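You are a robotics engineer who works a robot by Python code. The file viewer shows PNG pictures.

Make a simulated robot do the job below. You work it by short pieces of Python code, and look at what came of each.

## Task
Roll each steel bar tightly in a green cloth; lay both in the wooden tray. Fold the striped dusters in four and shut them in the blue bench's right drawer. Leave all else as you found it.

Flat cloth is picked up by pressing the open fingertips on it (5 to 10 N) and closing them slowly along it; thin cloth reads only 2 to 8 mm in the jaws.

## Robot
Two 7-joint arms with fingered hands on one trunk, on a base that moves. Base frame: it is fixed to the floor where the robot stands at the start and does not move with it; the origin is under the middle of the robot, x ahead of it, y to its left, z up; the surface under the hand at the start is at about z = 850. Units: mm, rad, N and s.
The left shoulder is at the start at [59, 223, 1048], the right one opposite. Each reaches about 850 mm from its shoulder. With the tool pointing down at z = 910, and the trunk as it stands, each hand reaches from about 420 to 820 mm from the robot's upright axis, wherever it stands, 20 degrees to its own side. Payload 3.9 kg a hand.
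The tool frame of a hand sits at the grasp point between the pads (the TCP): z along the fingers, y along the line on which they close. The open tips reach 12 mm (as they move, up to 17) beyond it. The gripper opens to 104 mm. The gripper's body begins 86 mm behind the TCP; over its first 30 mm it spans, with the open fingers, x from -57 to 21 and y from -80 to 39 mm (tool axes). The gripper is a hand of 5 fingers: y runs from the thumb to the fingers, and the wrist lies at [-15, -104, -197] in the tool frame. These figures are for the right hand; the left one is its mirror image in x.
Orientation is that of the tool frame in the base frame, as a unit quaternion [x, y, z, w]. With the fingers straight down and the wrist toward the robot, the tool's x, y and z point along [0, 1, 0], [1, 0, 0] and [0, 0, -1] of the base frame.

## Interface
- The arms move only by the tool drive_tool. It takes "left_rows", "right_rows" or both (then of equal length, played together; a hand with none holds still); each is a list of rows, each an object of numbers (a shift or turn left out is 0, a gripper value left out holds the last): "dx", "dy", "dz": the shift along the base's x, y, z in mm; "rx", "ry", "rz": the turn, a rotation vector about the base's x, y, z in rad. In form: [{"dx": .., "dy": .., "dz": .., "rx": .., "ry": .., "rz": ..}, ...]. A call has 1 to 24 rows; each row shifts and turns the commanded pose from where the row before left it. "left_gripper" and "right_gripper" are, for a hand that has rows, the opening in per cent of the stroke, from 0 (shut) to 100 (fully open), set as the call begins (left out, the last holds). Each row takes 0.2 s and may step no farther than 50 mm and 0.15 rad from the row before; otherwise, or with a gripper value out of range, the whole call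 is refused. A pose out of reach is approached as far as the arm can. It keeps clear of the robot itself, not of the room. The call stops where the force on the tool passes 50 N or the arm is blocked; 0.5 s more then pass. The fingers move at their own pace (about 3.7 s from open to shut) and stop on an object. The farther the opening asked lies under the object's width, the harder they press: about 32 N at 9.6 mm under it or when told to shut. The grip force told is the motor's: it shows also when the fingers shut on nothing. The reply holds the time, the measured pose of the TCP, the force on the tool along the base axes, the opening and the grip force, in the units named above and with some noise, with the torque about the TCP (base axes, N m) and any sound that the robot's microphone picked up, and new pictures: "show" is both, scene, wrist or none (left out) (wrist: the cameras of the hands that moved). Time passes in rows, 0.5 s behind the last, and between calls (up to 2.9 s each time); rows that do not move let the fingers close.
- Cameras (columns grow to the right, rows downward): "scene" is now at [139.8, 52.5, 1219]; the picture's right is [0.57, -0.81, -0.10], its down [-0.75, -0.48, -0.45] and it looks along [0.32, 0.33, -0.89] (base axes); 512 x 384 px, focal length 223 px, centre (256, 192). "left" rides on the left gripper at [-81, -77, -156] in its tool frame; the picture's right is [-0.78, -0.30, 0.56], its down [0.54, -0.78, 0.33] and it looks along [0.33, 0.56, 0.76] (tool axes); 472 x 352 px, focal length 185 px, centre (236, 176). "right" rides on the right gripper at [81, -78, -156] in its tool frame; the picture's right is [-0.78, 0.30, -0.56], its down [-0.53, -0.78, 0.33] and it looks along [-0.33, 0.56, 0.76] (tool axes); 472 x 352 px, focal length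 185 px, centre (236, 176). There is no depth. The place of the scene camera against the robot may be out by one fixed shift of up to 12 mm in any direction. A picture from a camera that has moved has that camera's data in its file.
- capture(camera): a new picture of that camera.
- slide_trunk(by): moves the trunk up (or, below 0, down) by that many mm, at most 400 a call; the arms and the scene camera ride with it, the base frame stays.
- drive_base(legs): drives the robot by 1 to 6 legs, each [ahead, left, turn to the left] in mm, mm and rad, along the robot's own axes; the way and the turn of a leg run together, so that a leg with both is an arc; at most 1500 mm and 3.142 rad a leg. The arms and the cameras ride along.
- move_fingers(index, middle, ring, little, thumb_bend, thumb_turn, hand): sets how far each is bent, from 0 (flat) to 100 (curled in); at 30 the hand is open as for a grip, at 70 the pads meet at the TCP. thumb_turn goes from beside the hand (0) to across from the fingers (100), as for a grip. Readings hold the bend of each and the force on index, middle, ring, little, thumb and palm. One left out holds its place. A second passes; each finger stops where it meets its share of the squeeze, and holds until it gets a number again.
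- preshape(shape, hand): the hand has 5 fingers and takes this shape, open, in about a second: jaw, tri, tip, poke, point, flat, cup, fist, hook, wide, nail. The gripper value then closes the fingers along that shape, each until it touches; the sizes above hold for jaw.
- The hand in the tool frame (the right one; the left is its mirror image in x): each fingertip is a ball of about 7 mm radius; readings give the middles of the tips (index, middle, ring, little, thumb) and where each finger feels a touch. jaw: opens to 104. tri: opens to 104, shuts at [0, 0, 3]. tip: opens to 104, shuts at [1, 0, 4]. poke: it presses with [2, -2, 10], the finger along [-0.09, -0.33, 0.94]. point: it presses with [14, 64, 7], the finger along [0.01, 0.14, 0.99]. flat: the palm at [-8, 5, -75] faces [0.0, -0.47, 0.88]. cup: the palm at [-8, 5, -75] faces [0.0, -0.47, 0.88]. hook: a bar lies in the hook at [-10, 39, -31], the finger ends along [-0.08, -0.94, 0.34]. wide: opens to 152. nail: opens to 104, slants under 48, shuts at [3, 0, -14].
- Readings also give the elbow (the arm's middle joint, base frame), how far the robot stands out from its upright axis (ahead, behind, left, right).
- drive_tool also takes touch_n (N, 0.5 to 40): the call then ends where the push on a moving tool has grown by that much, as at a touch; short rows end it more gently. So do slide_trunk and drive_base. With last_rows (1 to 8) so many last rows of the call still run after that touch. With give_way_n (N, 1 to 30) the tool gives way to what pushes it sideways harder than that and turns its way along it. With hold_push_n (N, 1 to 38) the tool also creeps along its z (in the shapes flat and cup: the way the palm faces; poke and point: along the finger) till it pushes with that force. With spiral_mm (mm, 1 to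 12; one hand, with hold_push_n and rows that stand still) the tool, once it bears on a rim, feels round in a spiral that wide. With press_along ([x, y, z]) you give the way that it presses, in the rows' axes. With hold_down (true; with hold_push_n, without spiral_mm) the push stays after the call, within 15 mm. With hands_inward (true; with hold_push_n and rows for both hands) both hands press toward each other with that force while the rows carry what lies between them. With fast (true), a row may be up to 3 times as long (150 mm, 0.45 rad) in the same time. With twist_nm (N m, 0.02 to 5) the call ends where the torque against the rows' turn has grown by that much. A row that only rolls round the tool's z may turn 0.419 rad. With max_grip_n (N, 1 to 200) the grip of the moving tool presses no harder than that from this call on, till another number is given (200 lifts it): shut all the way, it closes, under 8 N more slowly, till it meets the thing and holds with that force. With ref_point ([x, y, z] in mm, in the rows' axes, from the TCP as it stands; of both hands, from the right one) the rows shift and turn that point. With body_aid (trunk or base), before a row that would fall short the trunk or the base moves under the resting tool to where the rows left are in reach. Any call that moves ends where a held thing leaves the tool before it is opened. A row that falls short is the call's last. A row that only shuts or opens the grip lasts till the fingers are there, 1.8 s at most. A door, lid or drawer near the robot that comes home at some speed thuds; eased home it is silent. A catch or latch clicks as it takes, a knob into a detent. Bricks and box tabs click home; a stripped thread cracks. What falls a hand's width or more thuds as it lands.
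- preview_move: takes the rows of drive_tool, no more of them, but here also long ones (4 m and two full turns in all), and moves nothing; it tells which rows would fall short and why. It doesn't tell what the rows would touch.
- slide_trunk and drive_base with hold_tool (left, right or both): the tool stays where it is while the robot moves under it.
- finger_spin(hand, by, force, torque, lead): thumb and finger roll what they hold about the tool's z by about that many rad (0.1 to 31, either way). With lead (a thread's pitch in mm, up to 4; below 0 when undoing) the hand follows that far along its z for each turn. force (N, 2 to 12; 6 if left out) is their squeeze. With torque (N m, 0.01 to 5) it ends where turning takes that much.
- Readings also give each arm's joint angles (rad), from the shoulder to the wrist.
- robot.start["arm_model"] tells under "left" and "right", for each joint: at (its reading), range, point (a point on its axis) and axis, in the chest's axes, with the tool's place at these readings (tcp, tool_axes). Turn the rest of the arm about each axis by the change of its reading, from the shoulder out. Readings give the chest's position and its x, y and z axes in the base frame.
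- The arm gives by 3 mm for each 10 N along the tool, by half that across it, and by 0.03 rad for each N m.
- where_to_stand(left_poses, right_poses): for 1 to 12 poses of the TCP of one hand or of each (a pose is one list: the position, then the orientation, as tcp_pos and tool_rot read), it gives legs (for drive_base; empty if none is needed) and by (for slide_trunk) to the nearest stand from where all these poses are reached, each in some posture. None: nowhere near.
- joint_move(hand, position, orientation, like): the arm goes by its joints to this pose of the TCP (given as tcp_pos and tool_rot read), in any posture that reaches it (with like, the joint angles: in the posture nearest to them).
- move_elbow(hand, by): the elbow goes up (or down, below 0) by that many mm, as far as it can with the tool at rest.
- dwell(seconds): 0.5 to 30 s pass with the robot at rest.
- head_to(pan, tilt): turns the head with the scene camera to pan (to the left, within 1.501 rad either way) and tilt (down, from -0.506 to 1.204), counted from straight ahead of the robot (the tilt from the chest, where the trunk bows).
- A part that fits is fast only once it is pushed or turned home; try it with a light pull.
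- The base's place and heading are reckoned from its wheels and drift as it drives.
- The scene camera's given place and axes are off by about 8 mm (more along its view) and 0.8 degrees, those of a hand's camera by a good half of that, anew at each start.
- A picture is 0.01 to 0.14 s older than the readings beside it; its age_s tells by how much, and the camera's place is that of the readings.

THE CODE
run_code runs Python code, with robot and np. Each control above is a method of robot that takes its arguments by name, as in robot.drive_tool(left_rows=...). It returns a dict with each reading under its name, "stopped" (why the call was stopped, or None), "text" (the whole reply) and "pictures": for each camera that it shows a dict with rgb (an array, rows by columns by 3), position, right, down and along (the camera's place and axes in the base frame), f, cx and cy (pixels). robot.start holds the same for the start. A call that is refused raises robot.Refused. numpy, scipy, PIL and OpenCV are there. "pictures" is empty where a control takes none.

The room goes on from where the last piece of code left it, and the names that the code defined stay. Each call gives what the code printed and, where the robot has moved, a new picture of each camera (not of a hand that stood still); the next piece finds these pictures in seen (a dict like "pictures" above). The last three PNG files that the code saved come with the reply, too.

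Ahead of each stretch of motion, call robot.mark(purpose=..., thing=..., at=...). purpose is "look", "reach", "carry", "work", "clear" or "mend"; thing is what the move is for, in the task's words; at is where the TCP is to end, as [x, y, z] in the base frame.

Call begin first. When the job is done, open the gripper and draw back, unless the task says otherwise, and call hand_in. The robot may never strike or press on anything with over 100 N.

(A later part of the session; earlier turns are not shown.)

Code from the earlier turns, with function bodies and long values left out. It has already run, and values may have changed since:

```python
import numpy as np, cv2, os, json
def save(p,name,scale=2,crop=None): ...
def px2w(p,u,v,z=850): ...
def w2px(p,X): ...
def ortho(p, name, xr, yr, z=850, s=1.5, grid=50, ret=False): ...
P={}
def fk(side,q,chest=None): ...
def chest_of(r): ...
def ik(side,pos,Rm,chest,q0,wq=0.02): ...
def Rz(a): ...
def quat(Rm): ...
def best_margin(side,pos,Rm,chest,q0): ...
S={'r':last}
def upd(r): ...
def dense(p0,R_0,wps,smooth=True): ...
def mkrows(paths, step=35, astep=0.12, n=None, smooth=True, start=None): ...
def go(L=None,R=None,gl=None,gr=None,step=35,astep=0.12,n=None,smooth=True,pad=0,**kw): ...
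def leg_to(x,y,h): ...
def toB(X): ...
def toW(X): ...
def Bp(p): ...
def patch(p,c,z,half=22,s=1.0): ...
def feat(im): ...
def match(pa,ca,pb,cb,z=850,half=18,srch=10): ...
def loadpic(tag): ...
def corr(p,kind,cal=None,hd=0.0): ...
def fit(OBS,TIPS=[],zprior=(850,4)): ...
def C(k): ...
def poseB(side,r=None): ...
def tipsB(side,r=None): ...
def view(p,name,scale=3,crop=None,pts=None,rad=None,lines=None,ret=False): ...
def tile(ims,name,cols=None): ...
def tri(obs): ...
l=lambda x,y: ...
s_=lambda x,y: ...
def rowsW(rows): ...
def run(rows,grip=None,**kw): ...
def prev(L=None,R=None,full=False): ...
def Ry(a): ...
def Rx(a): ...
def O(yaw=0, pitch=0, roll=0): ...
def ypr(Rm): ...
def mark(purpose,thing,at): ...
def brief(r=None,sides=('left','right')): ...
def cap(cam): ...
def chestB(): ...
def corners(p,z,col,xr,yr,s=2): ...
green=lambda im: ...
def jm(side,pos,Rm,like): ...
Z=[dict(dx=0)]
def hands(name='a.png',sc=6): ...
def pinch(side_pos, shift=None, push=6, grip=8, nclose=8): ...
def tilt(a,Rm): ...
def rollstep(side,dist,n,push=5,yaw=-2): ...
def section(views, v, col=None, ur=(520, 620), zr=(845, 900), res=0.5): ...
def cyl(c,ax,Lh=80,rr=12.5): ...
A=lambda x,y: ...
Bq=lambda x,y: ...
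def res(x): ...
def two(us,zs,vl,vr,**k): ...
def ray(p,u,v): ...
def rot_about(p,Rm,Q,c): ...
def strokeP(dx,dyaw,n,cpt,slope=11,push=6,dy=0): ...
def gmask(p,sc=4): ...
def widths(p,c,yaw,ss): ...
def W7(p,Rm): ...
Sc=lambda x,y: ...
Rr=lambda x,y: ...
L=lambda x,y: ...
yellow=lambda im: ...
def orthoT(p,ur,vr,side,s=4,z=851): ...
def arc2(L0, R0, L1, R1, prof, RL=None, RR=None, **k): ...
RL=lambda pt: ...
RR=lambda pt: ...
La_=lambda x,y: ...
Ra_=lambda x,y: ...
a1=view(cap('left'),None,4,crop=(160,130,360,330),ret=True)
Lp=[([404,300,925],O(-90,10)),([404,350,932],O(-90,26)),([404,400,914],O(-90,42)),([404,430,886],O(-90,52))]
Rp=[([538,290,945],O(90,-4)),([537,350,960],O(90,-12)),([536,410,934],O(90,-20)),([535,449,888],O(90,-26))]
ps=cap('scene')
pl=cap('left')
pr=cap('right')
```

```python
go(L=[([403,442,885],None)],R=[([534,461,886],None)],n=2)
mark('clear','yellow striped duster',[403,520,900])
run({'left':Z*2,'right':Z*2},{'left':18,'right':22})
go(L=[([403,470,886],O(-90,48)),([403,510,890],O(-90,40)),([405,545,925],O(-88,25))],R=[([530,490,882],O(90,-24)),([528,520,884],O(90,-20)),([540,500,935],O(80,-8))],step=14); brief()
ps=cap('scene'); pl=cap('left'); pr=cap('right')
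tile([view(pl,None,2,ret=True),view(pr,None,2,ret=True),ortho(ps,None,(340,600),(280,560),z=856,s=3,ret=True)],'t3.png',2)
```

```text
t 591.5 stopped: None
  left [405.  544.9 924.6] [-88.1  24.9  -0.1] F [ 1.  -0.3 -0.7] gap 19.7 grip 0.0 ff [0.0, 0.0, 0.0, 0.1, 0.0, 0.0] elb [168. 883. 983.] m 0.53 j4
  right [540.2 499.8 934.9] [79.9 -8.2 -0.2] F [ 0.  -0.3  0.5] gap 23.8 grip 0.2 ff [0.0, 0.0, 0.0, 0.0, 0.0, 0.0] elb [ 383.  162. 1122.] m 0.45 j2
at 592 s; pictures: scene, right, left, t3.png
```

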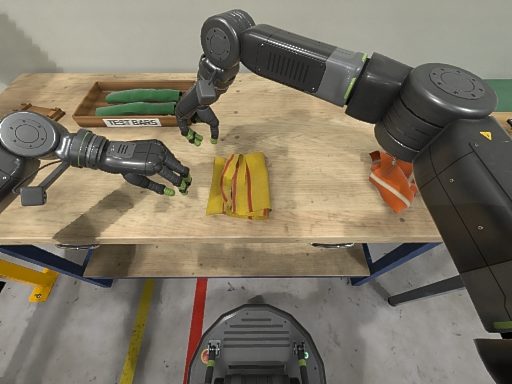

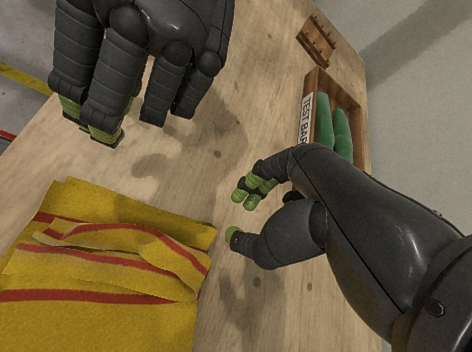

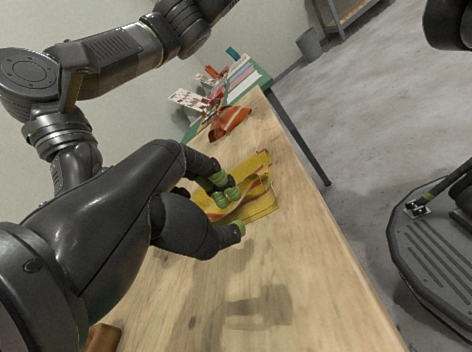

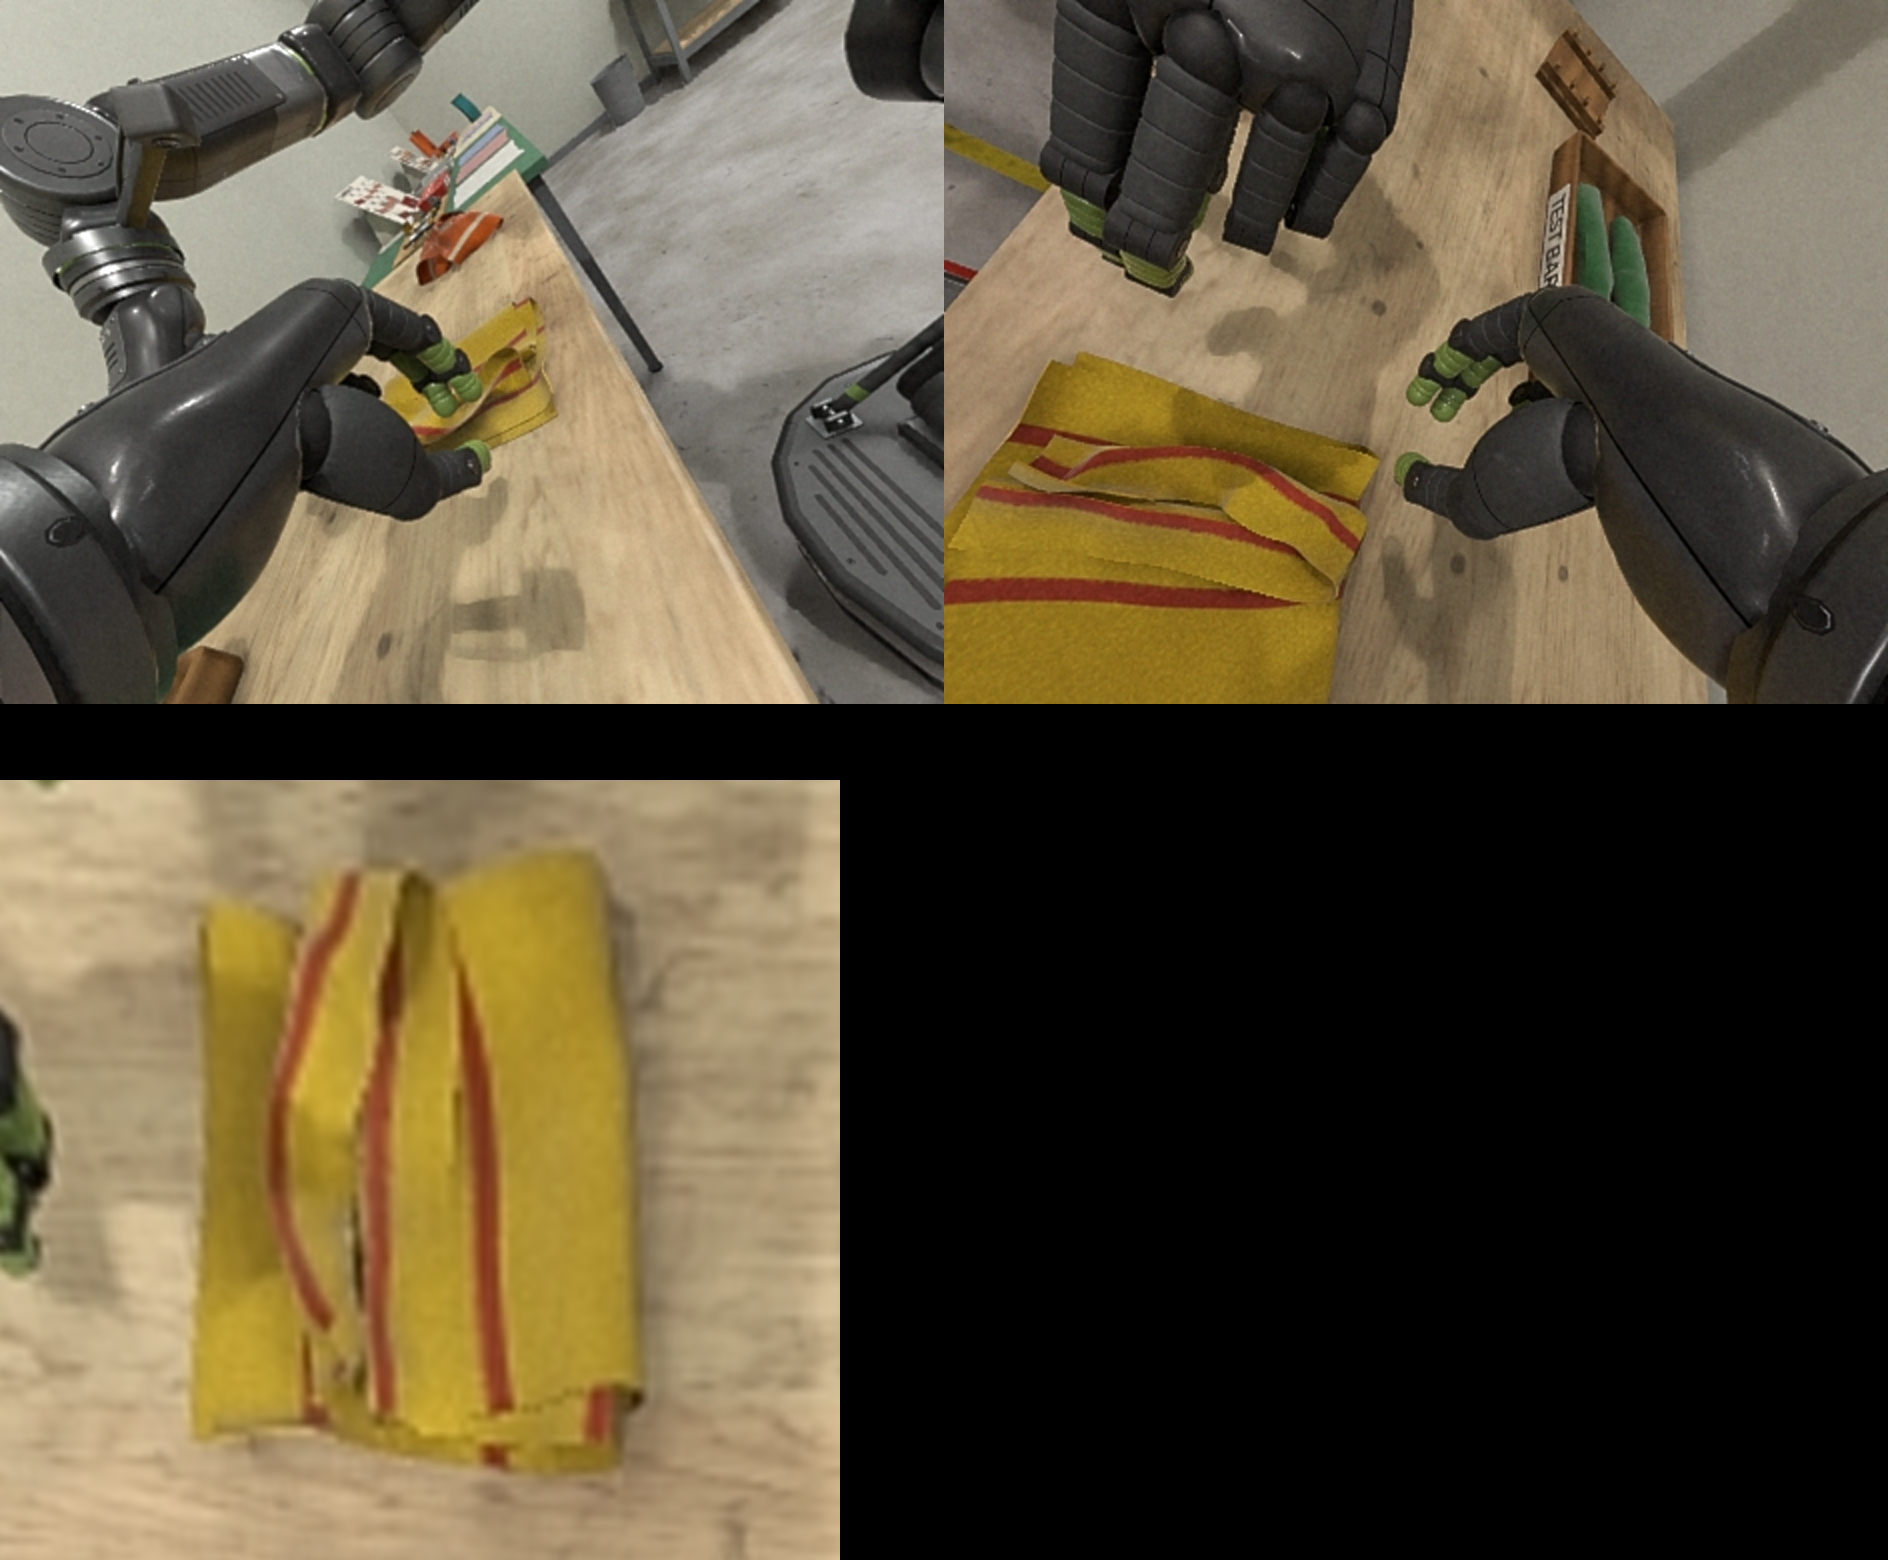

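```python
import inspect
brief()
ps=cap('scene'); pl=cap('left'); pr=cap('right')
P['k0s'],P['k0l'],P['k0r']=ps,pl,pr
view(ps,'s.png',3)
view(pl,'l.png',3)
view(pr,'r.png',3)
```

```text
t 591.5 stopped: None
  left [405.  544.9 924.6] [-88.1  24.9  -0.1] F [ 1.  -0.3 -0.7] gap 19.7 grip 0.0 ff [0.0, 0.0, 0.0, 0.1, 0.0, 0.0] elb [168. 883. 983.] m 0.53 j4
  right [540.2 499.8 934.9] [79.9 -8.2 -0.2] F [ 0.  -0.3  0.5] gap 23.8 grip 0.2 ff [0.0, 0.0, 0.0, 0.0, 0.0, 0.0] elb [ 383.  162. 1122.] m 0.45 j2
at 592 s; pictures: s.png, l.png, r.png
```

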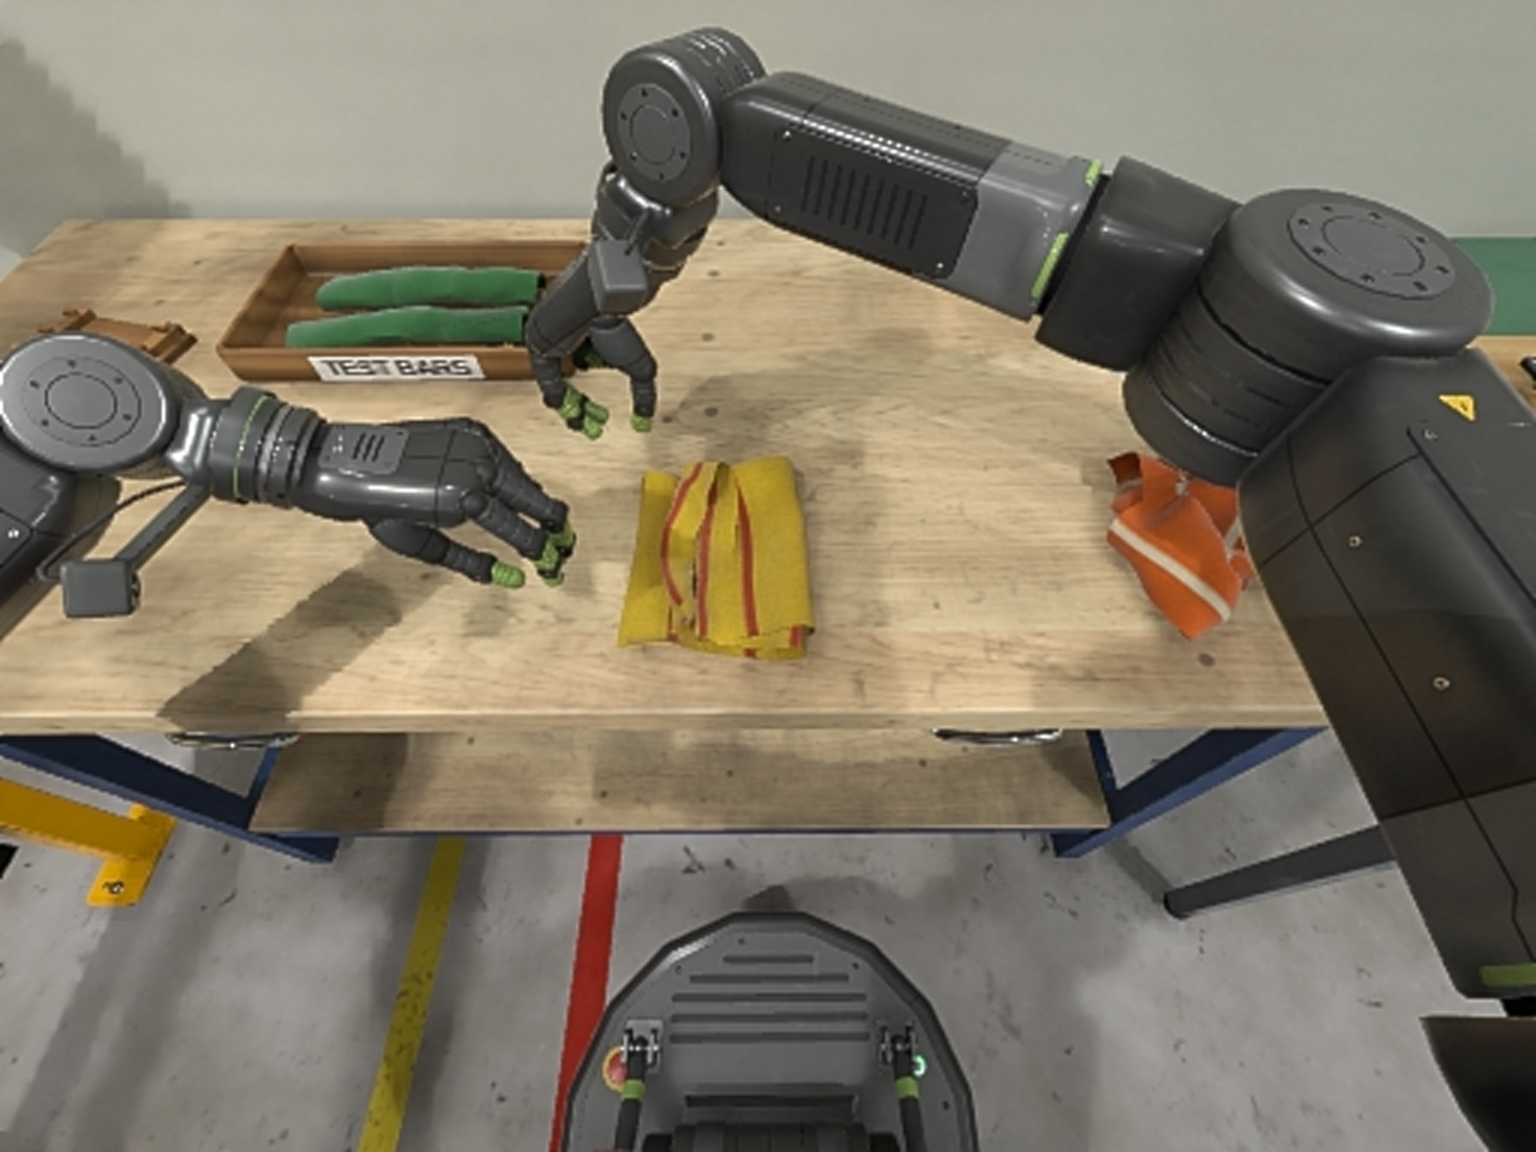

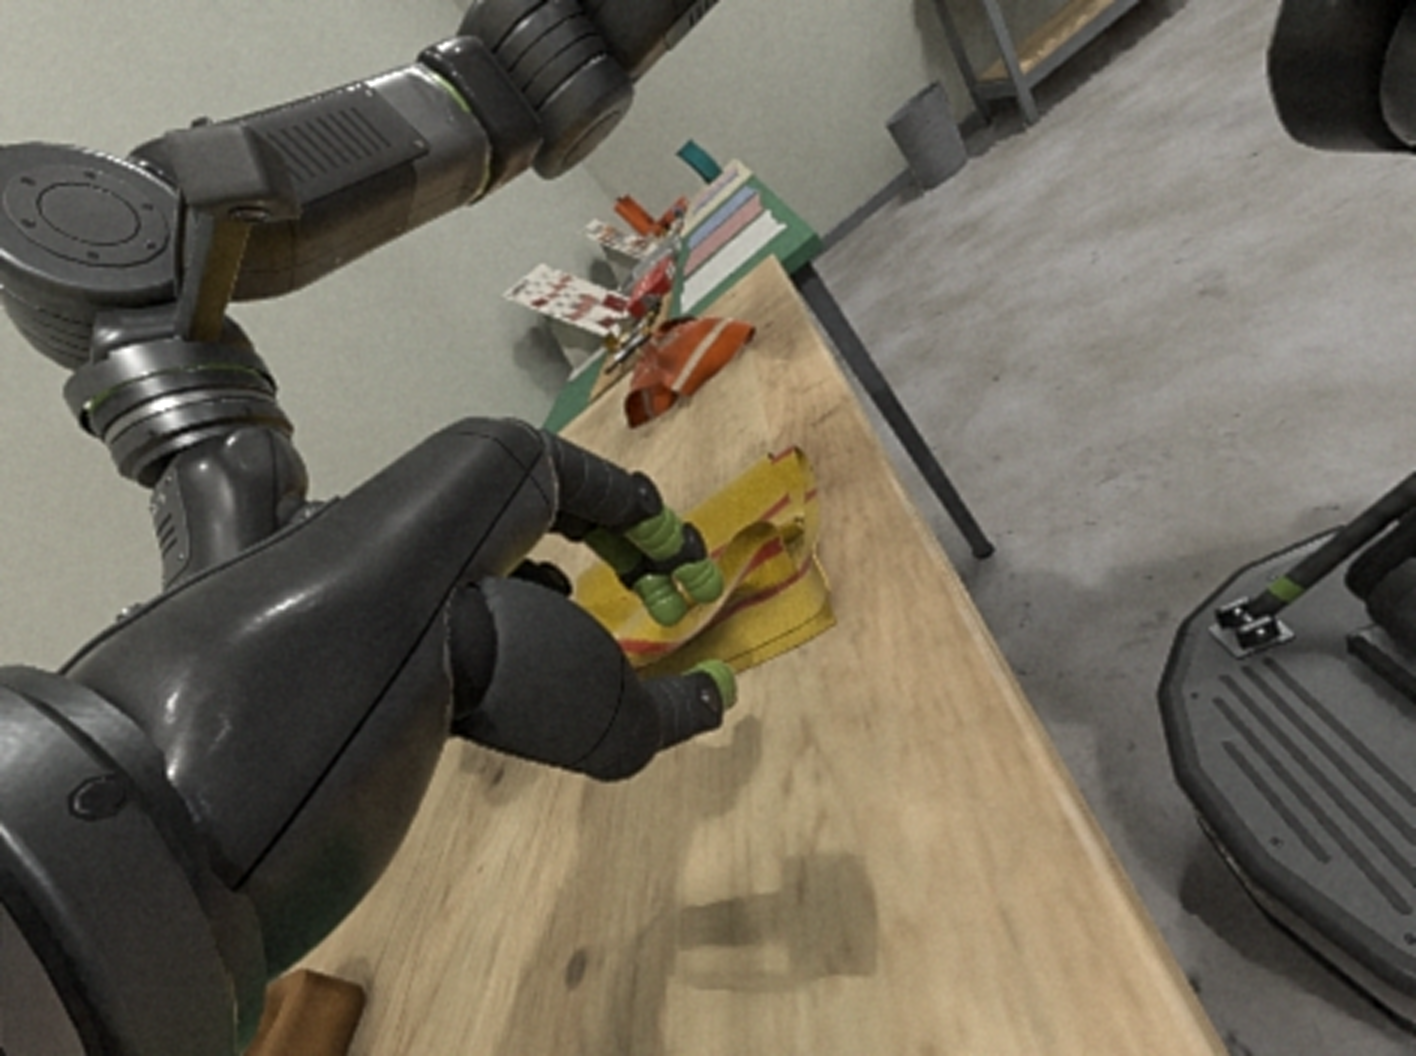

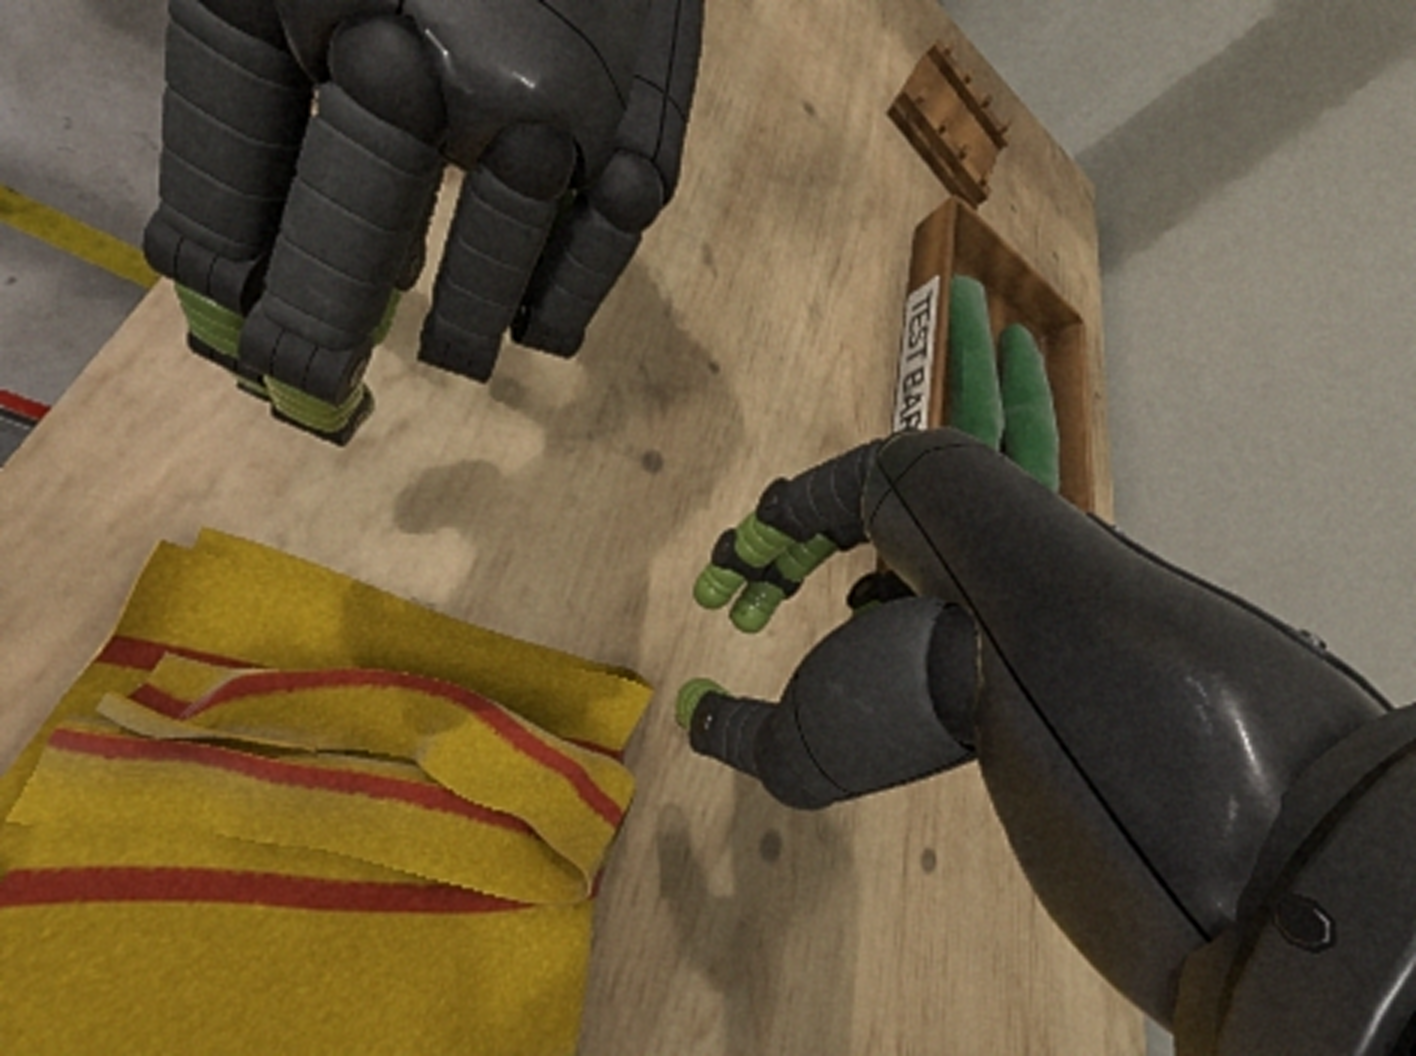

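```python
view(pr,'r.png',6,crop=(0,160,250,352))
view(ps,'s.png',12,crop=(195,140,285,230))
view(pl,'l.png',10,crop=(170,135,300,250))
```

```text
at 592 s; pictures: r.png, s.png, l.png
```

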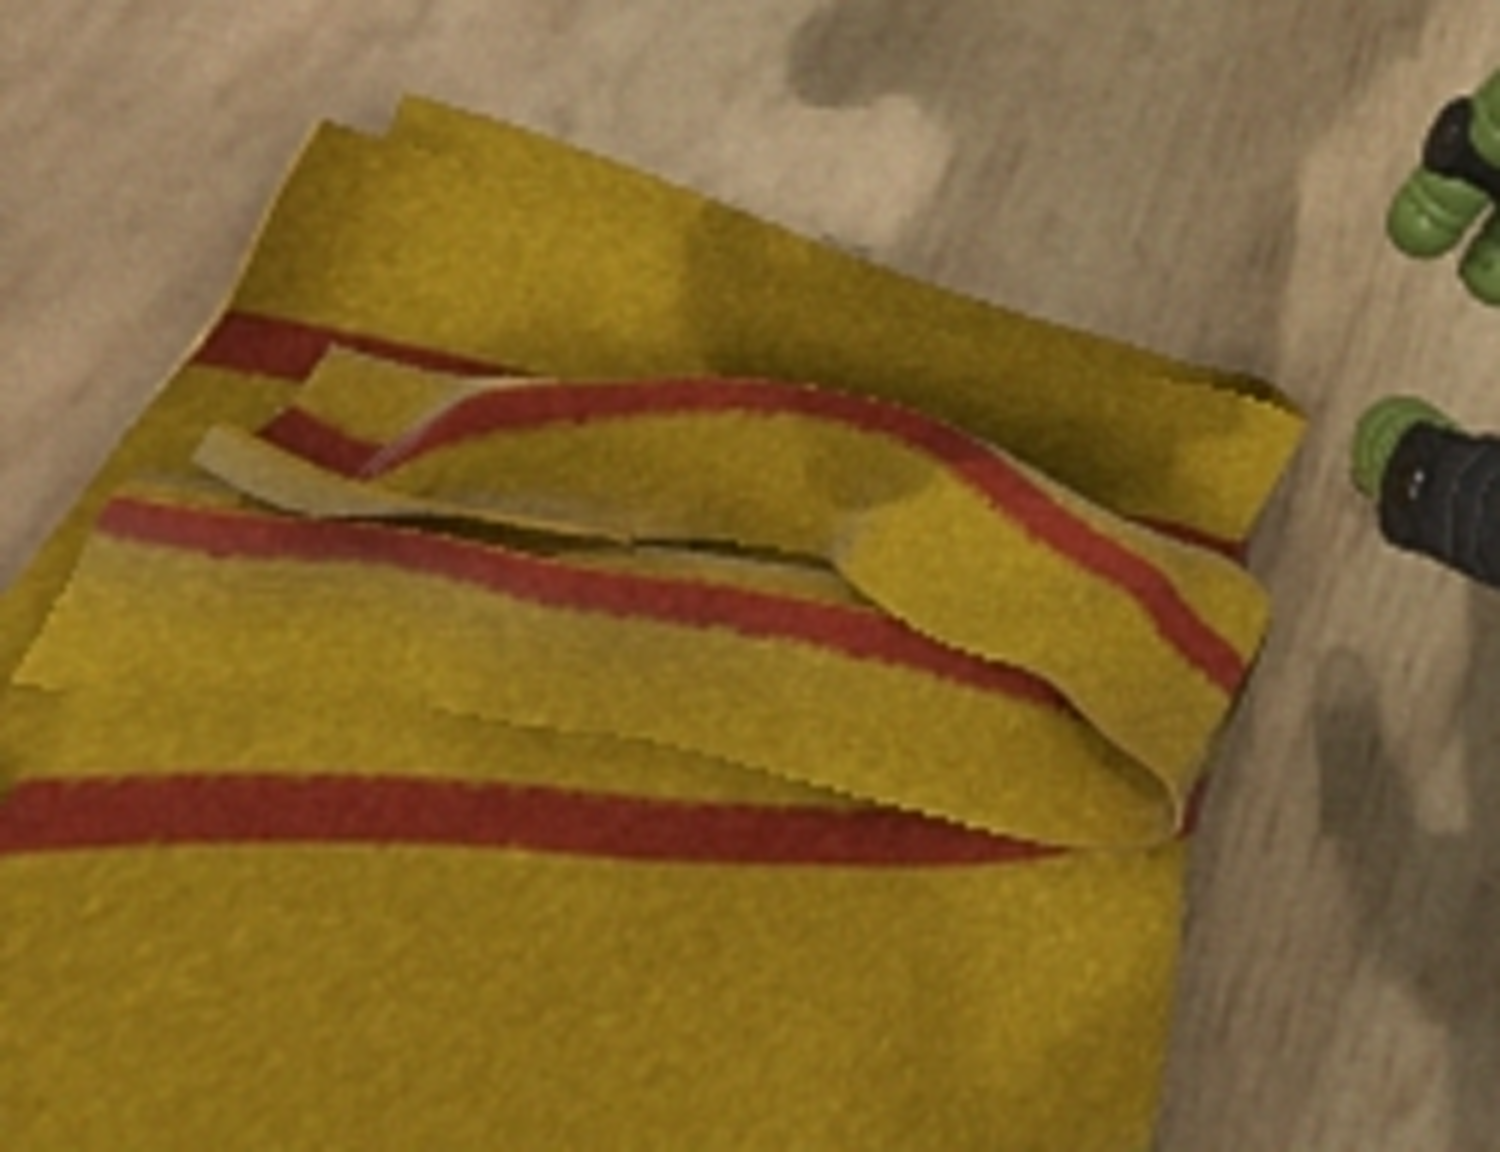

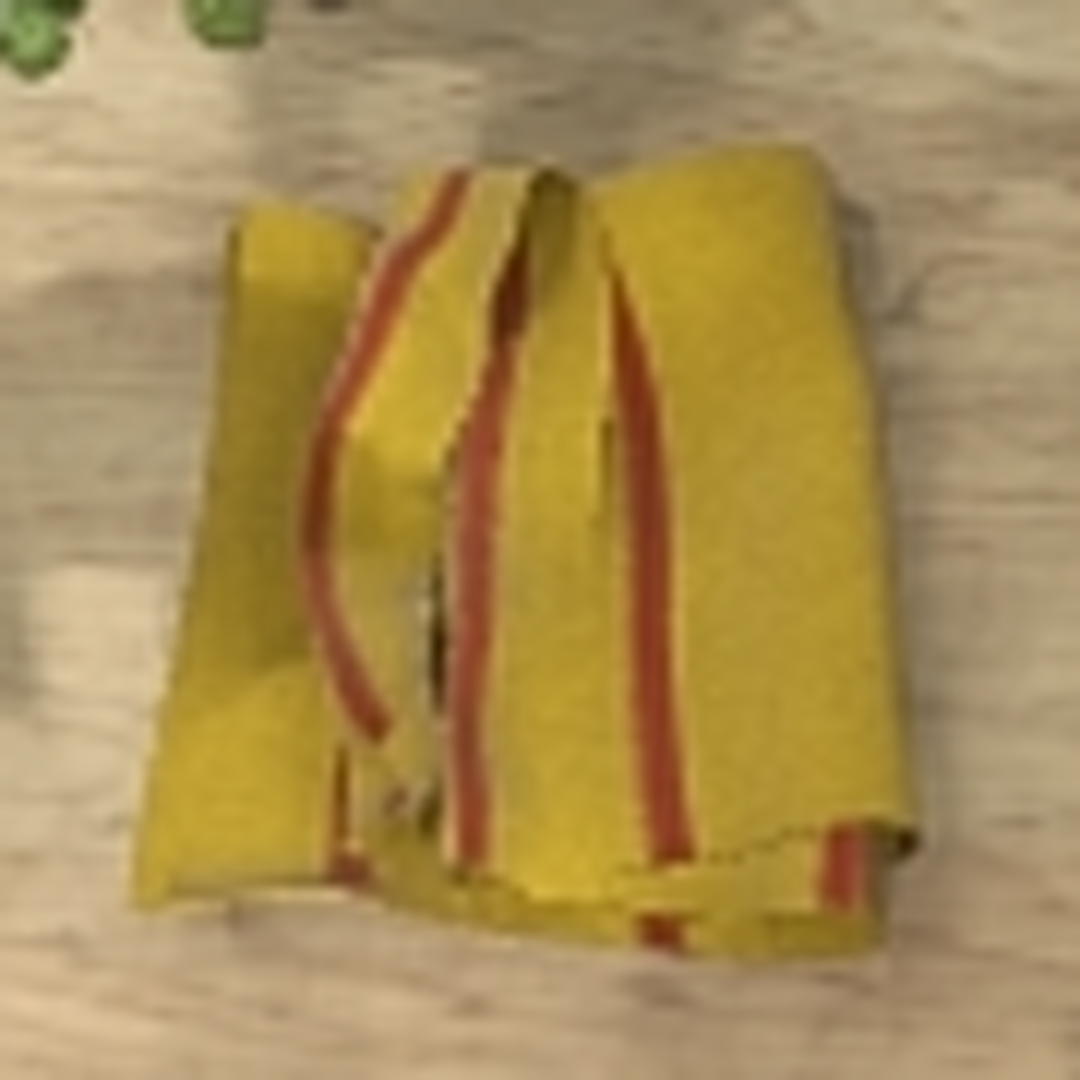

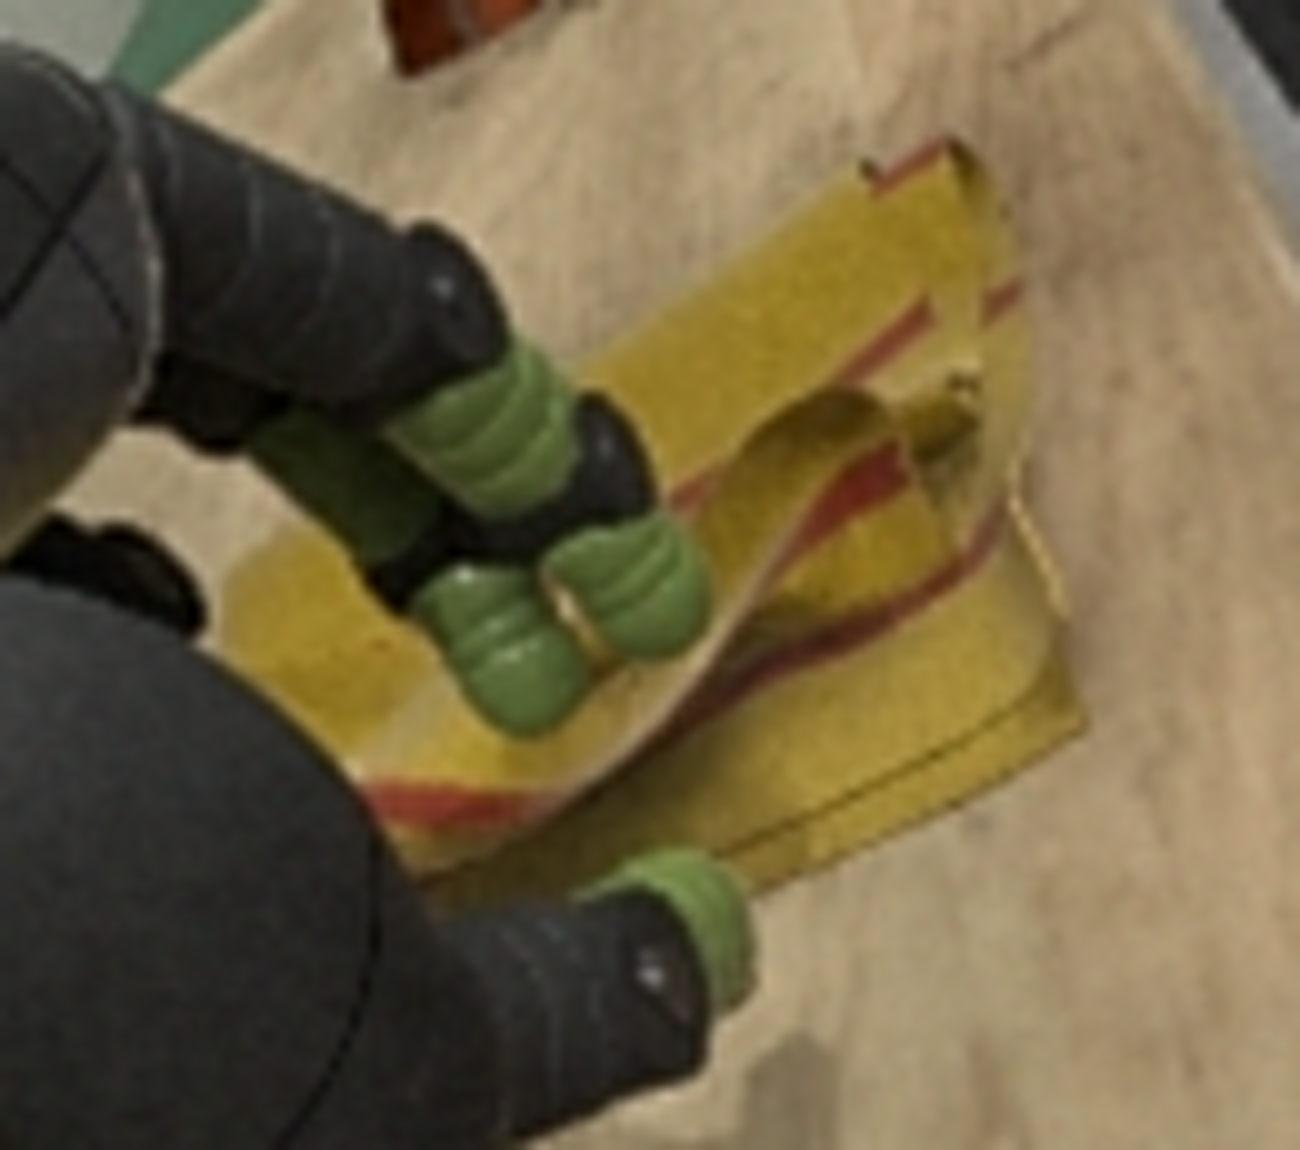

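```python
ortho(ps,'o.png',(340,620),(310,540),z=860,s=4,grid=20)
prev(R=[([500,420,930],O(84,8)),([468,372,885],O(88,20))])
mark('mend','striped duster (yellow)',[468,372,862])
go(R=[([500,420,930],O(84,8)),([468,372,885],O(88,20))],gr=6)
brief()
print(tipsB('right'))
upd(robot.preshape(shape='flat',hand='left'))
brief()
p,Rm=poseB('left',S['r'])
print(tipsB('left')); print(((tipsB('left')-p)@Rm).round(1))
```

```text
PREV: every row is in reach
t 593.2 stopped: None
  left [405.4 544.8 924.4] [-88.1  24.9  -0.1] F [ 1.  -0.1 -0.3] gap 19.7 grip 0.0 ff [0.0, 0.0, 0.0, 0.1, 0.0, 0.0] elb [169. 883. 981.] m 0.53 j4
  right [468.6 371.6 885.9] [88. 20.  0.] F [0.3 0.3 0.5] gap 5.8 grip 0.0 ff [0.2, 0.0, 0.0, 0.0, 0.0, 0.1] elb [ 301.  -42. 1022.] m 0.74 j4
[[459.59542682 383.3863076  886.02614331]
 [478.02570902 383.96515114 885.92796853]
 [492.92862024 345.16889841 935.20640206]
 [503.50226556 341.22542568 941.24271281]
 [468.27393463 362.04701533 880.06979311]]
t 594.1 stopped: None
  left [405.  544.4 924.7] [-88.1  24.9  -0.1] F [ 0.9 -0.4  0.1] gap 95.9 grip 0.0 ff [0.0, 0.0, 0.1, 0.0, 0.0, 0.0] elb [169. 883. 982.] m 0.53 j4
  right [468.3 371.3 886.1] [88.  20.   0.1] F [0.4 0.2 0.6] gap 5.8 grip 0.0 ff [0.0, 0.0, 0.0, 0.0, 0.0, 0.0] elb [ 301.  -42. 1022.] m 0.74 j4
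[[394.82645625 468.15416018 984.61070591]
 [417.58820799 457.64453506 985.49412956]
 [439.89849646 469.5622339  981.25980754]
 [462.43425741 496.0230396  980.53507308]
 [361.01450293 513.57948714 989.65069433]]
[[-12.8  94.  -22.4]
 [  9.6 104.6 -18.5]
 [ 32.3  92.7 -19.4]
 [ 55.7  69.1 -29.6]
 [-45.1  53.9 -46.5]]
at 594 s; pictures: scene, right, left, o.png
```

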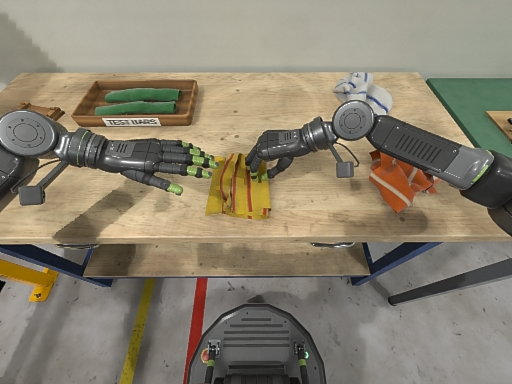

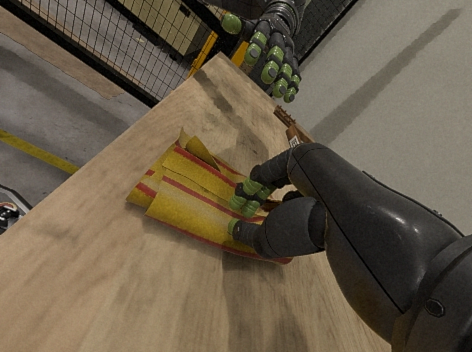

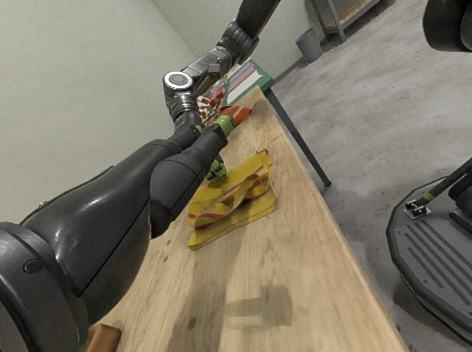

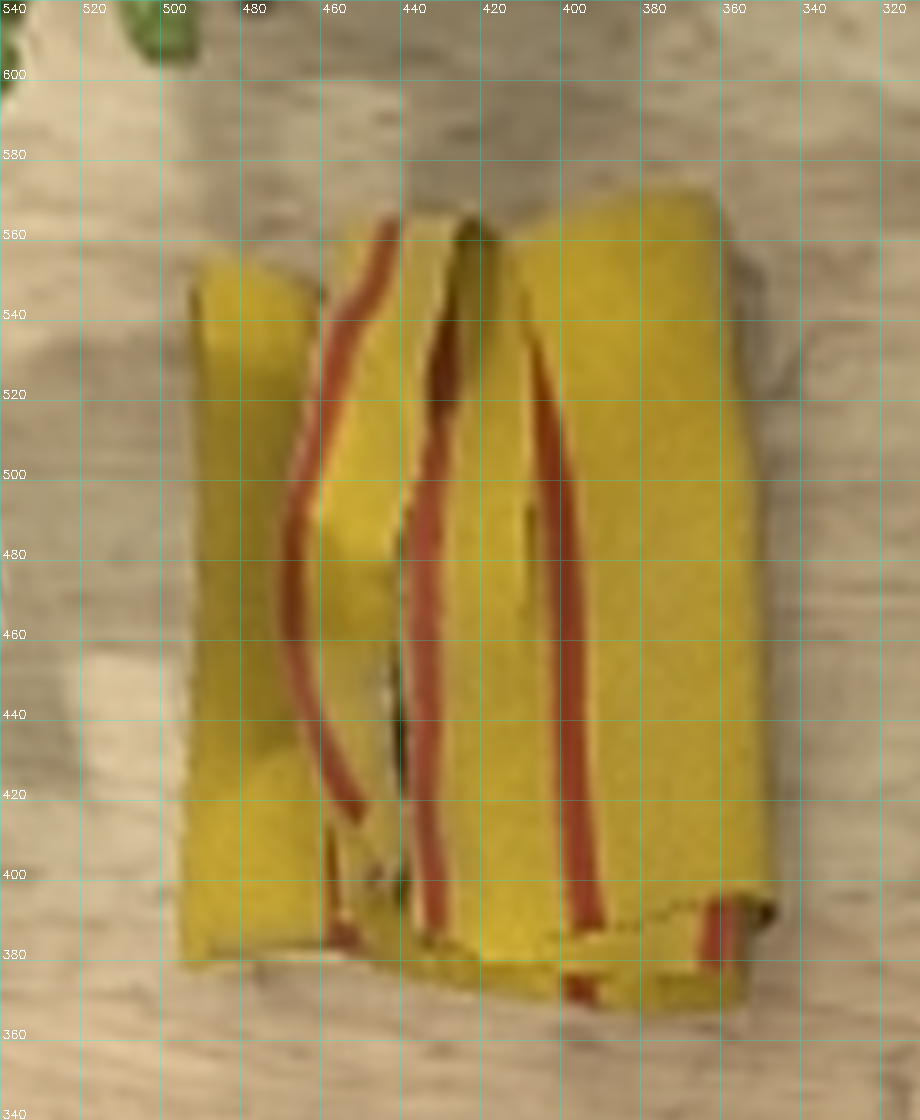

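```python
FLAT=np.array([[-12.8,94,-22.4],[9.6,104.6,-18.5],[32.3,92.7,-19.4],[55.7,69.1,-29.6],[-45.1,53.9,-46.5]])
RS=O(-90,2)@Ry(np.radians(0))
for a in (-3,3):
    Rt=O(-90,2)@Ry(np.radians(a)); print(a,(FLAT@Rt.T).round(1))
Rt=O(-90,2)@Ry(np.radians(3))
h=(FLAT@Rt.T)[:,2]
if abs(h[0]-h[2])>2: Rt=O(-90,2)@Ry(np.radians(-3))
RS=Rt
def tcp_for(tip,Rm,t=FLAT[1]): return np.array(tip,float)-Rm@t
a=tcp_for([472,420,915],RS); print(a)
prev(L=[(a,RS)],R=[([468,372,868],O(88,12))])
prev(L=[(a,RS),(tcp_for([472,416,864],RS),RS),(tcp_for([472,515,862],RS),RS)])
```

```text
-3 [[ -11.6  -93.1   26.3]
 [  10.6 -103.9   21.6]
 [  33.3  -92.    20.9]
 [  57.2  -68.1   29. ]
 [ -42.6  -52.2   50.6]]
3 [[ -14.   -93.2   25. ]
 [   8.6 -103.9   22.6]
 [  31.2  -91.9   24.3]
 [  54.1  -67.9   34.9]
 [ -47.5  -52.3   45.9]]
[463.38137166 523.87399026 892.38400139]
PREV: every row is in reach
PREV: every row is in reach
at 594 s; pictures: scene
```

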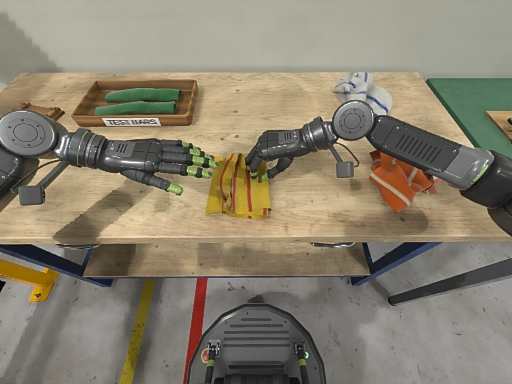

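```python
go(L=[(tcp_for([472,440,915],RS),RS)],R=[([468,372,868],O(88,20))],gr=0,max_grip_n=5)
run({'right':Z*4},hold_push_n=9,hold_down=True,press_along=[0,0,-1])
brief()
mark('mend','striped duster (yellow)',tcp_for([472,515,862],RS))
go(L=[(tcp_for([472,421,885],RS),RS),(tcp_for([472,418,872],RS),RS)],step=15)
brief(); print(tipsB('left').round(1)); print(tipsB('right').round(1))
ps=cap('scene'); pl=cap('left'); pr=cap('right')
tile([view(ps,None,7,crop=(170,120,300,230),ret=True),view(pl,None,5,crop=(120,100,320,260),ret=True),view(pr,None,5,crop=(110,130,310,290),ret=True)],'t.png',2)
```

```text
t 596.7 stopped: None
  left [463.7 543.5 892.6] [-90.2   2.    3.2] F [ 0.8 -0.5 -0.5] gap 95.9 grip 0.0 ff [0.0, 0.0, 0.0, 0.1, 0.1, 0.1] elb [249. 839. 988.] m 0.60 j6
  right [468.1 371.2 863.6] [88.1 20.1 -0.1] F [-0.3 -1.6  8.5] gap 0.0 grip 5.4 ff [0.1, 0.0, 0.0, 0.1, 0.0, 0.0] elb [ 298.  -40. 1010.] m 0.76 j4
t 597.9 stopped: None
  left [463.1 521.6 849.1] [-90.    1.9   2.6] F [ 0.9 -0.3 -0.1] gap 95.9 grip 0.1 ff [0.1, 0.0, 0.1, 0.0, 0.1, 0.0] elb [249. 827. 967.] m 0.68 j6
  right [468.1 371.2 863.6] [88.2 20.1 -0. ] F [-0.2 -1.6  8.2] gap 0.0 grip 5.4 ff [0.1, 0.0, 0.0, 0.1, 0.0, 0.0] elb [ 298.  -40. 1010.] m 0.76 j4
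[[450.1 426.6 876.8]
 [471.9 416.9 873.1]
 [494.4 426.7 873. ]
 [516.6 449.3 887. ]
 [421.  466.  895.6]]
[[459.  378.8 861.7]
 [477.7 377.3 861.4]
 [492.7 343.2 921.6]
 [503.9 341.4 926.2]
 [468.1 370.6 860.5]]
at 598 s; pictures: scene, right, left, t.png
```

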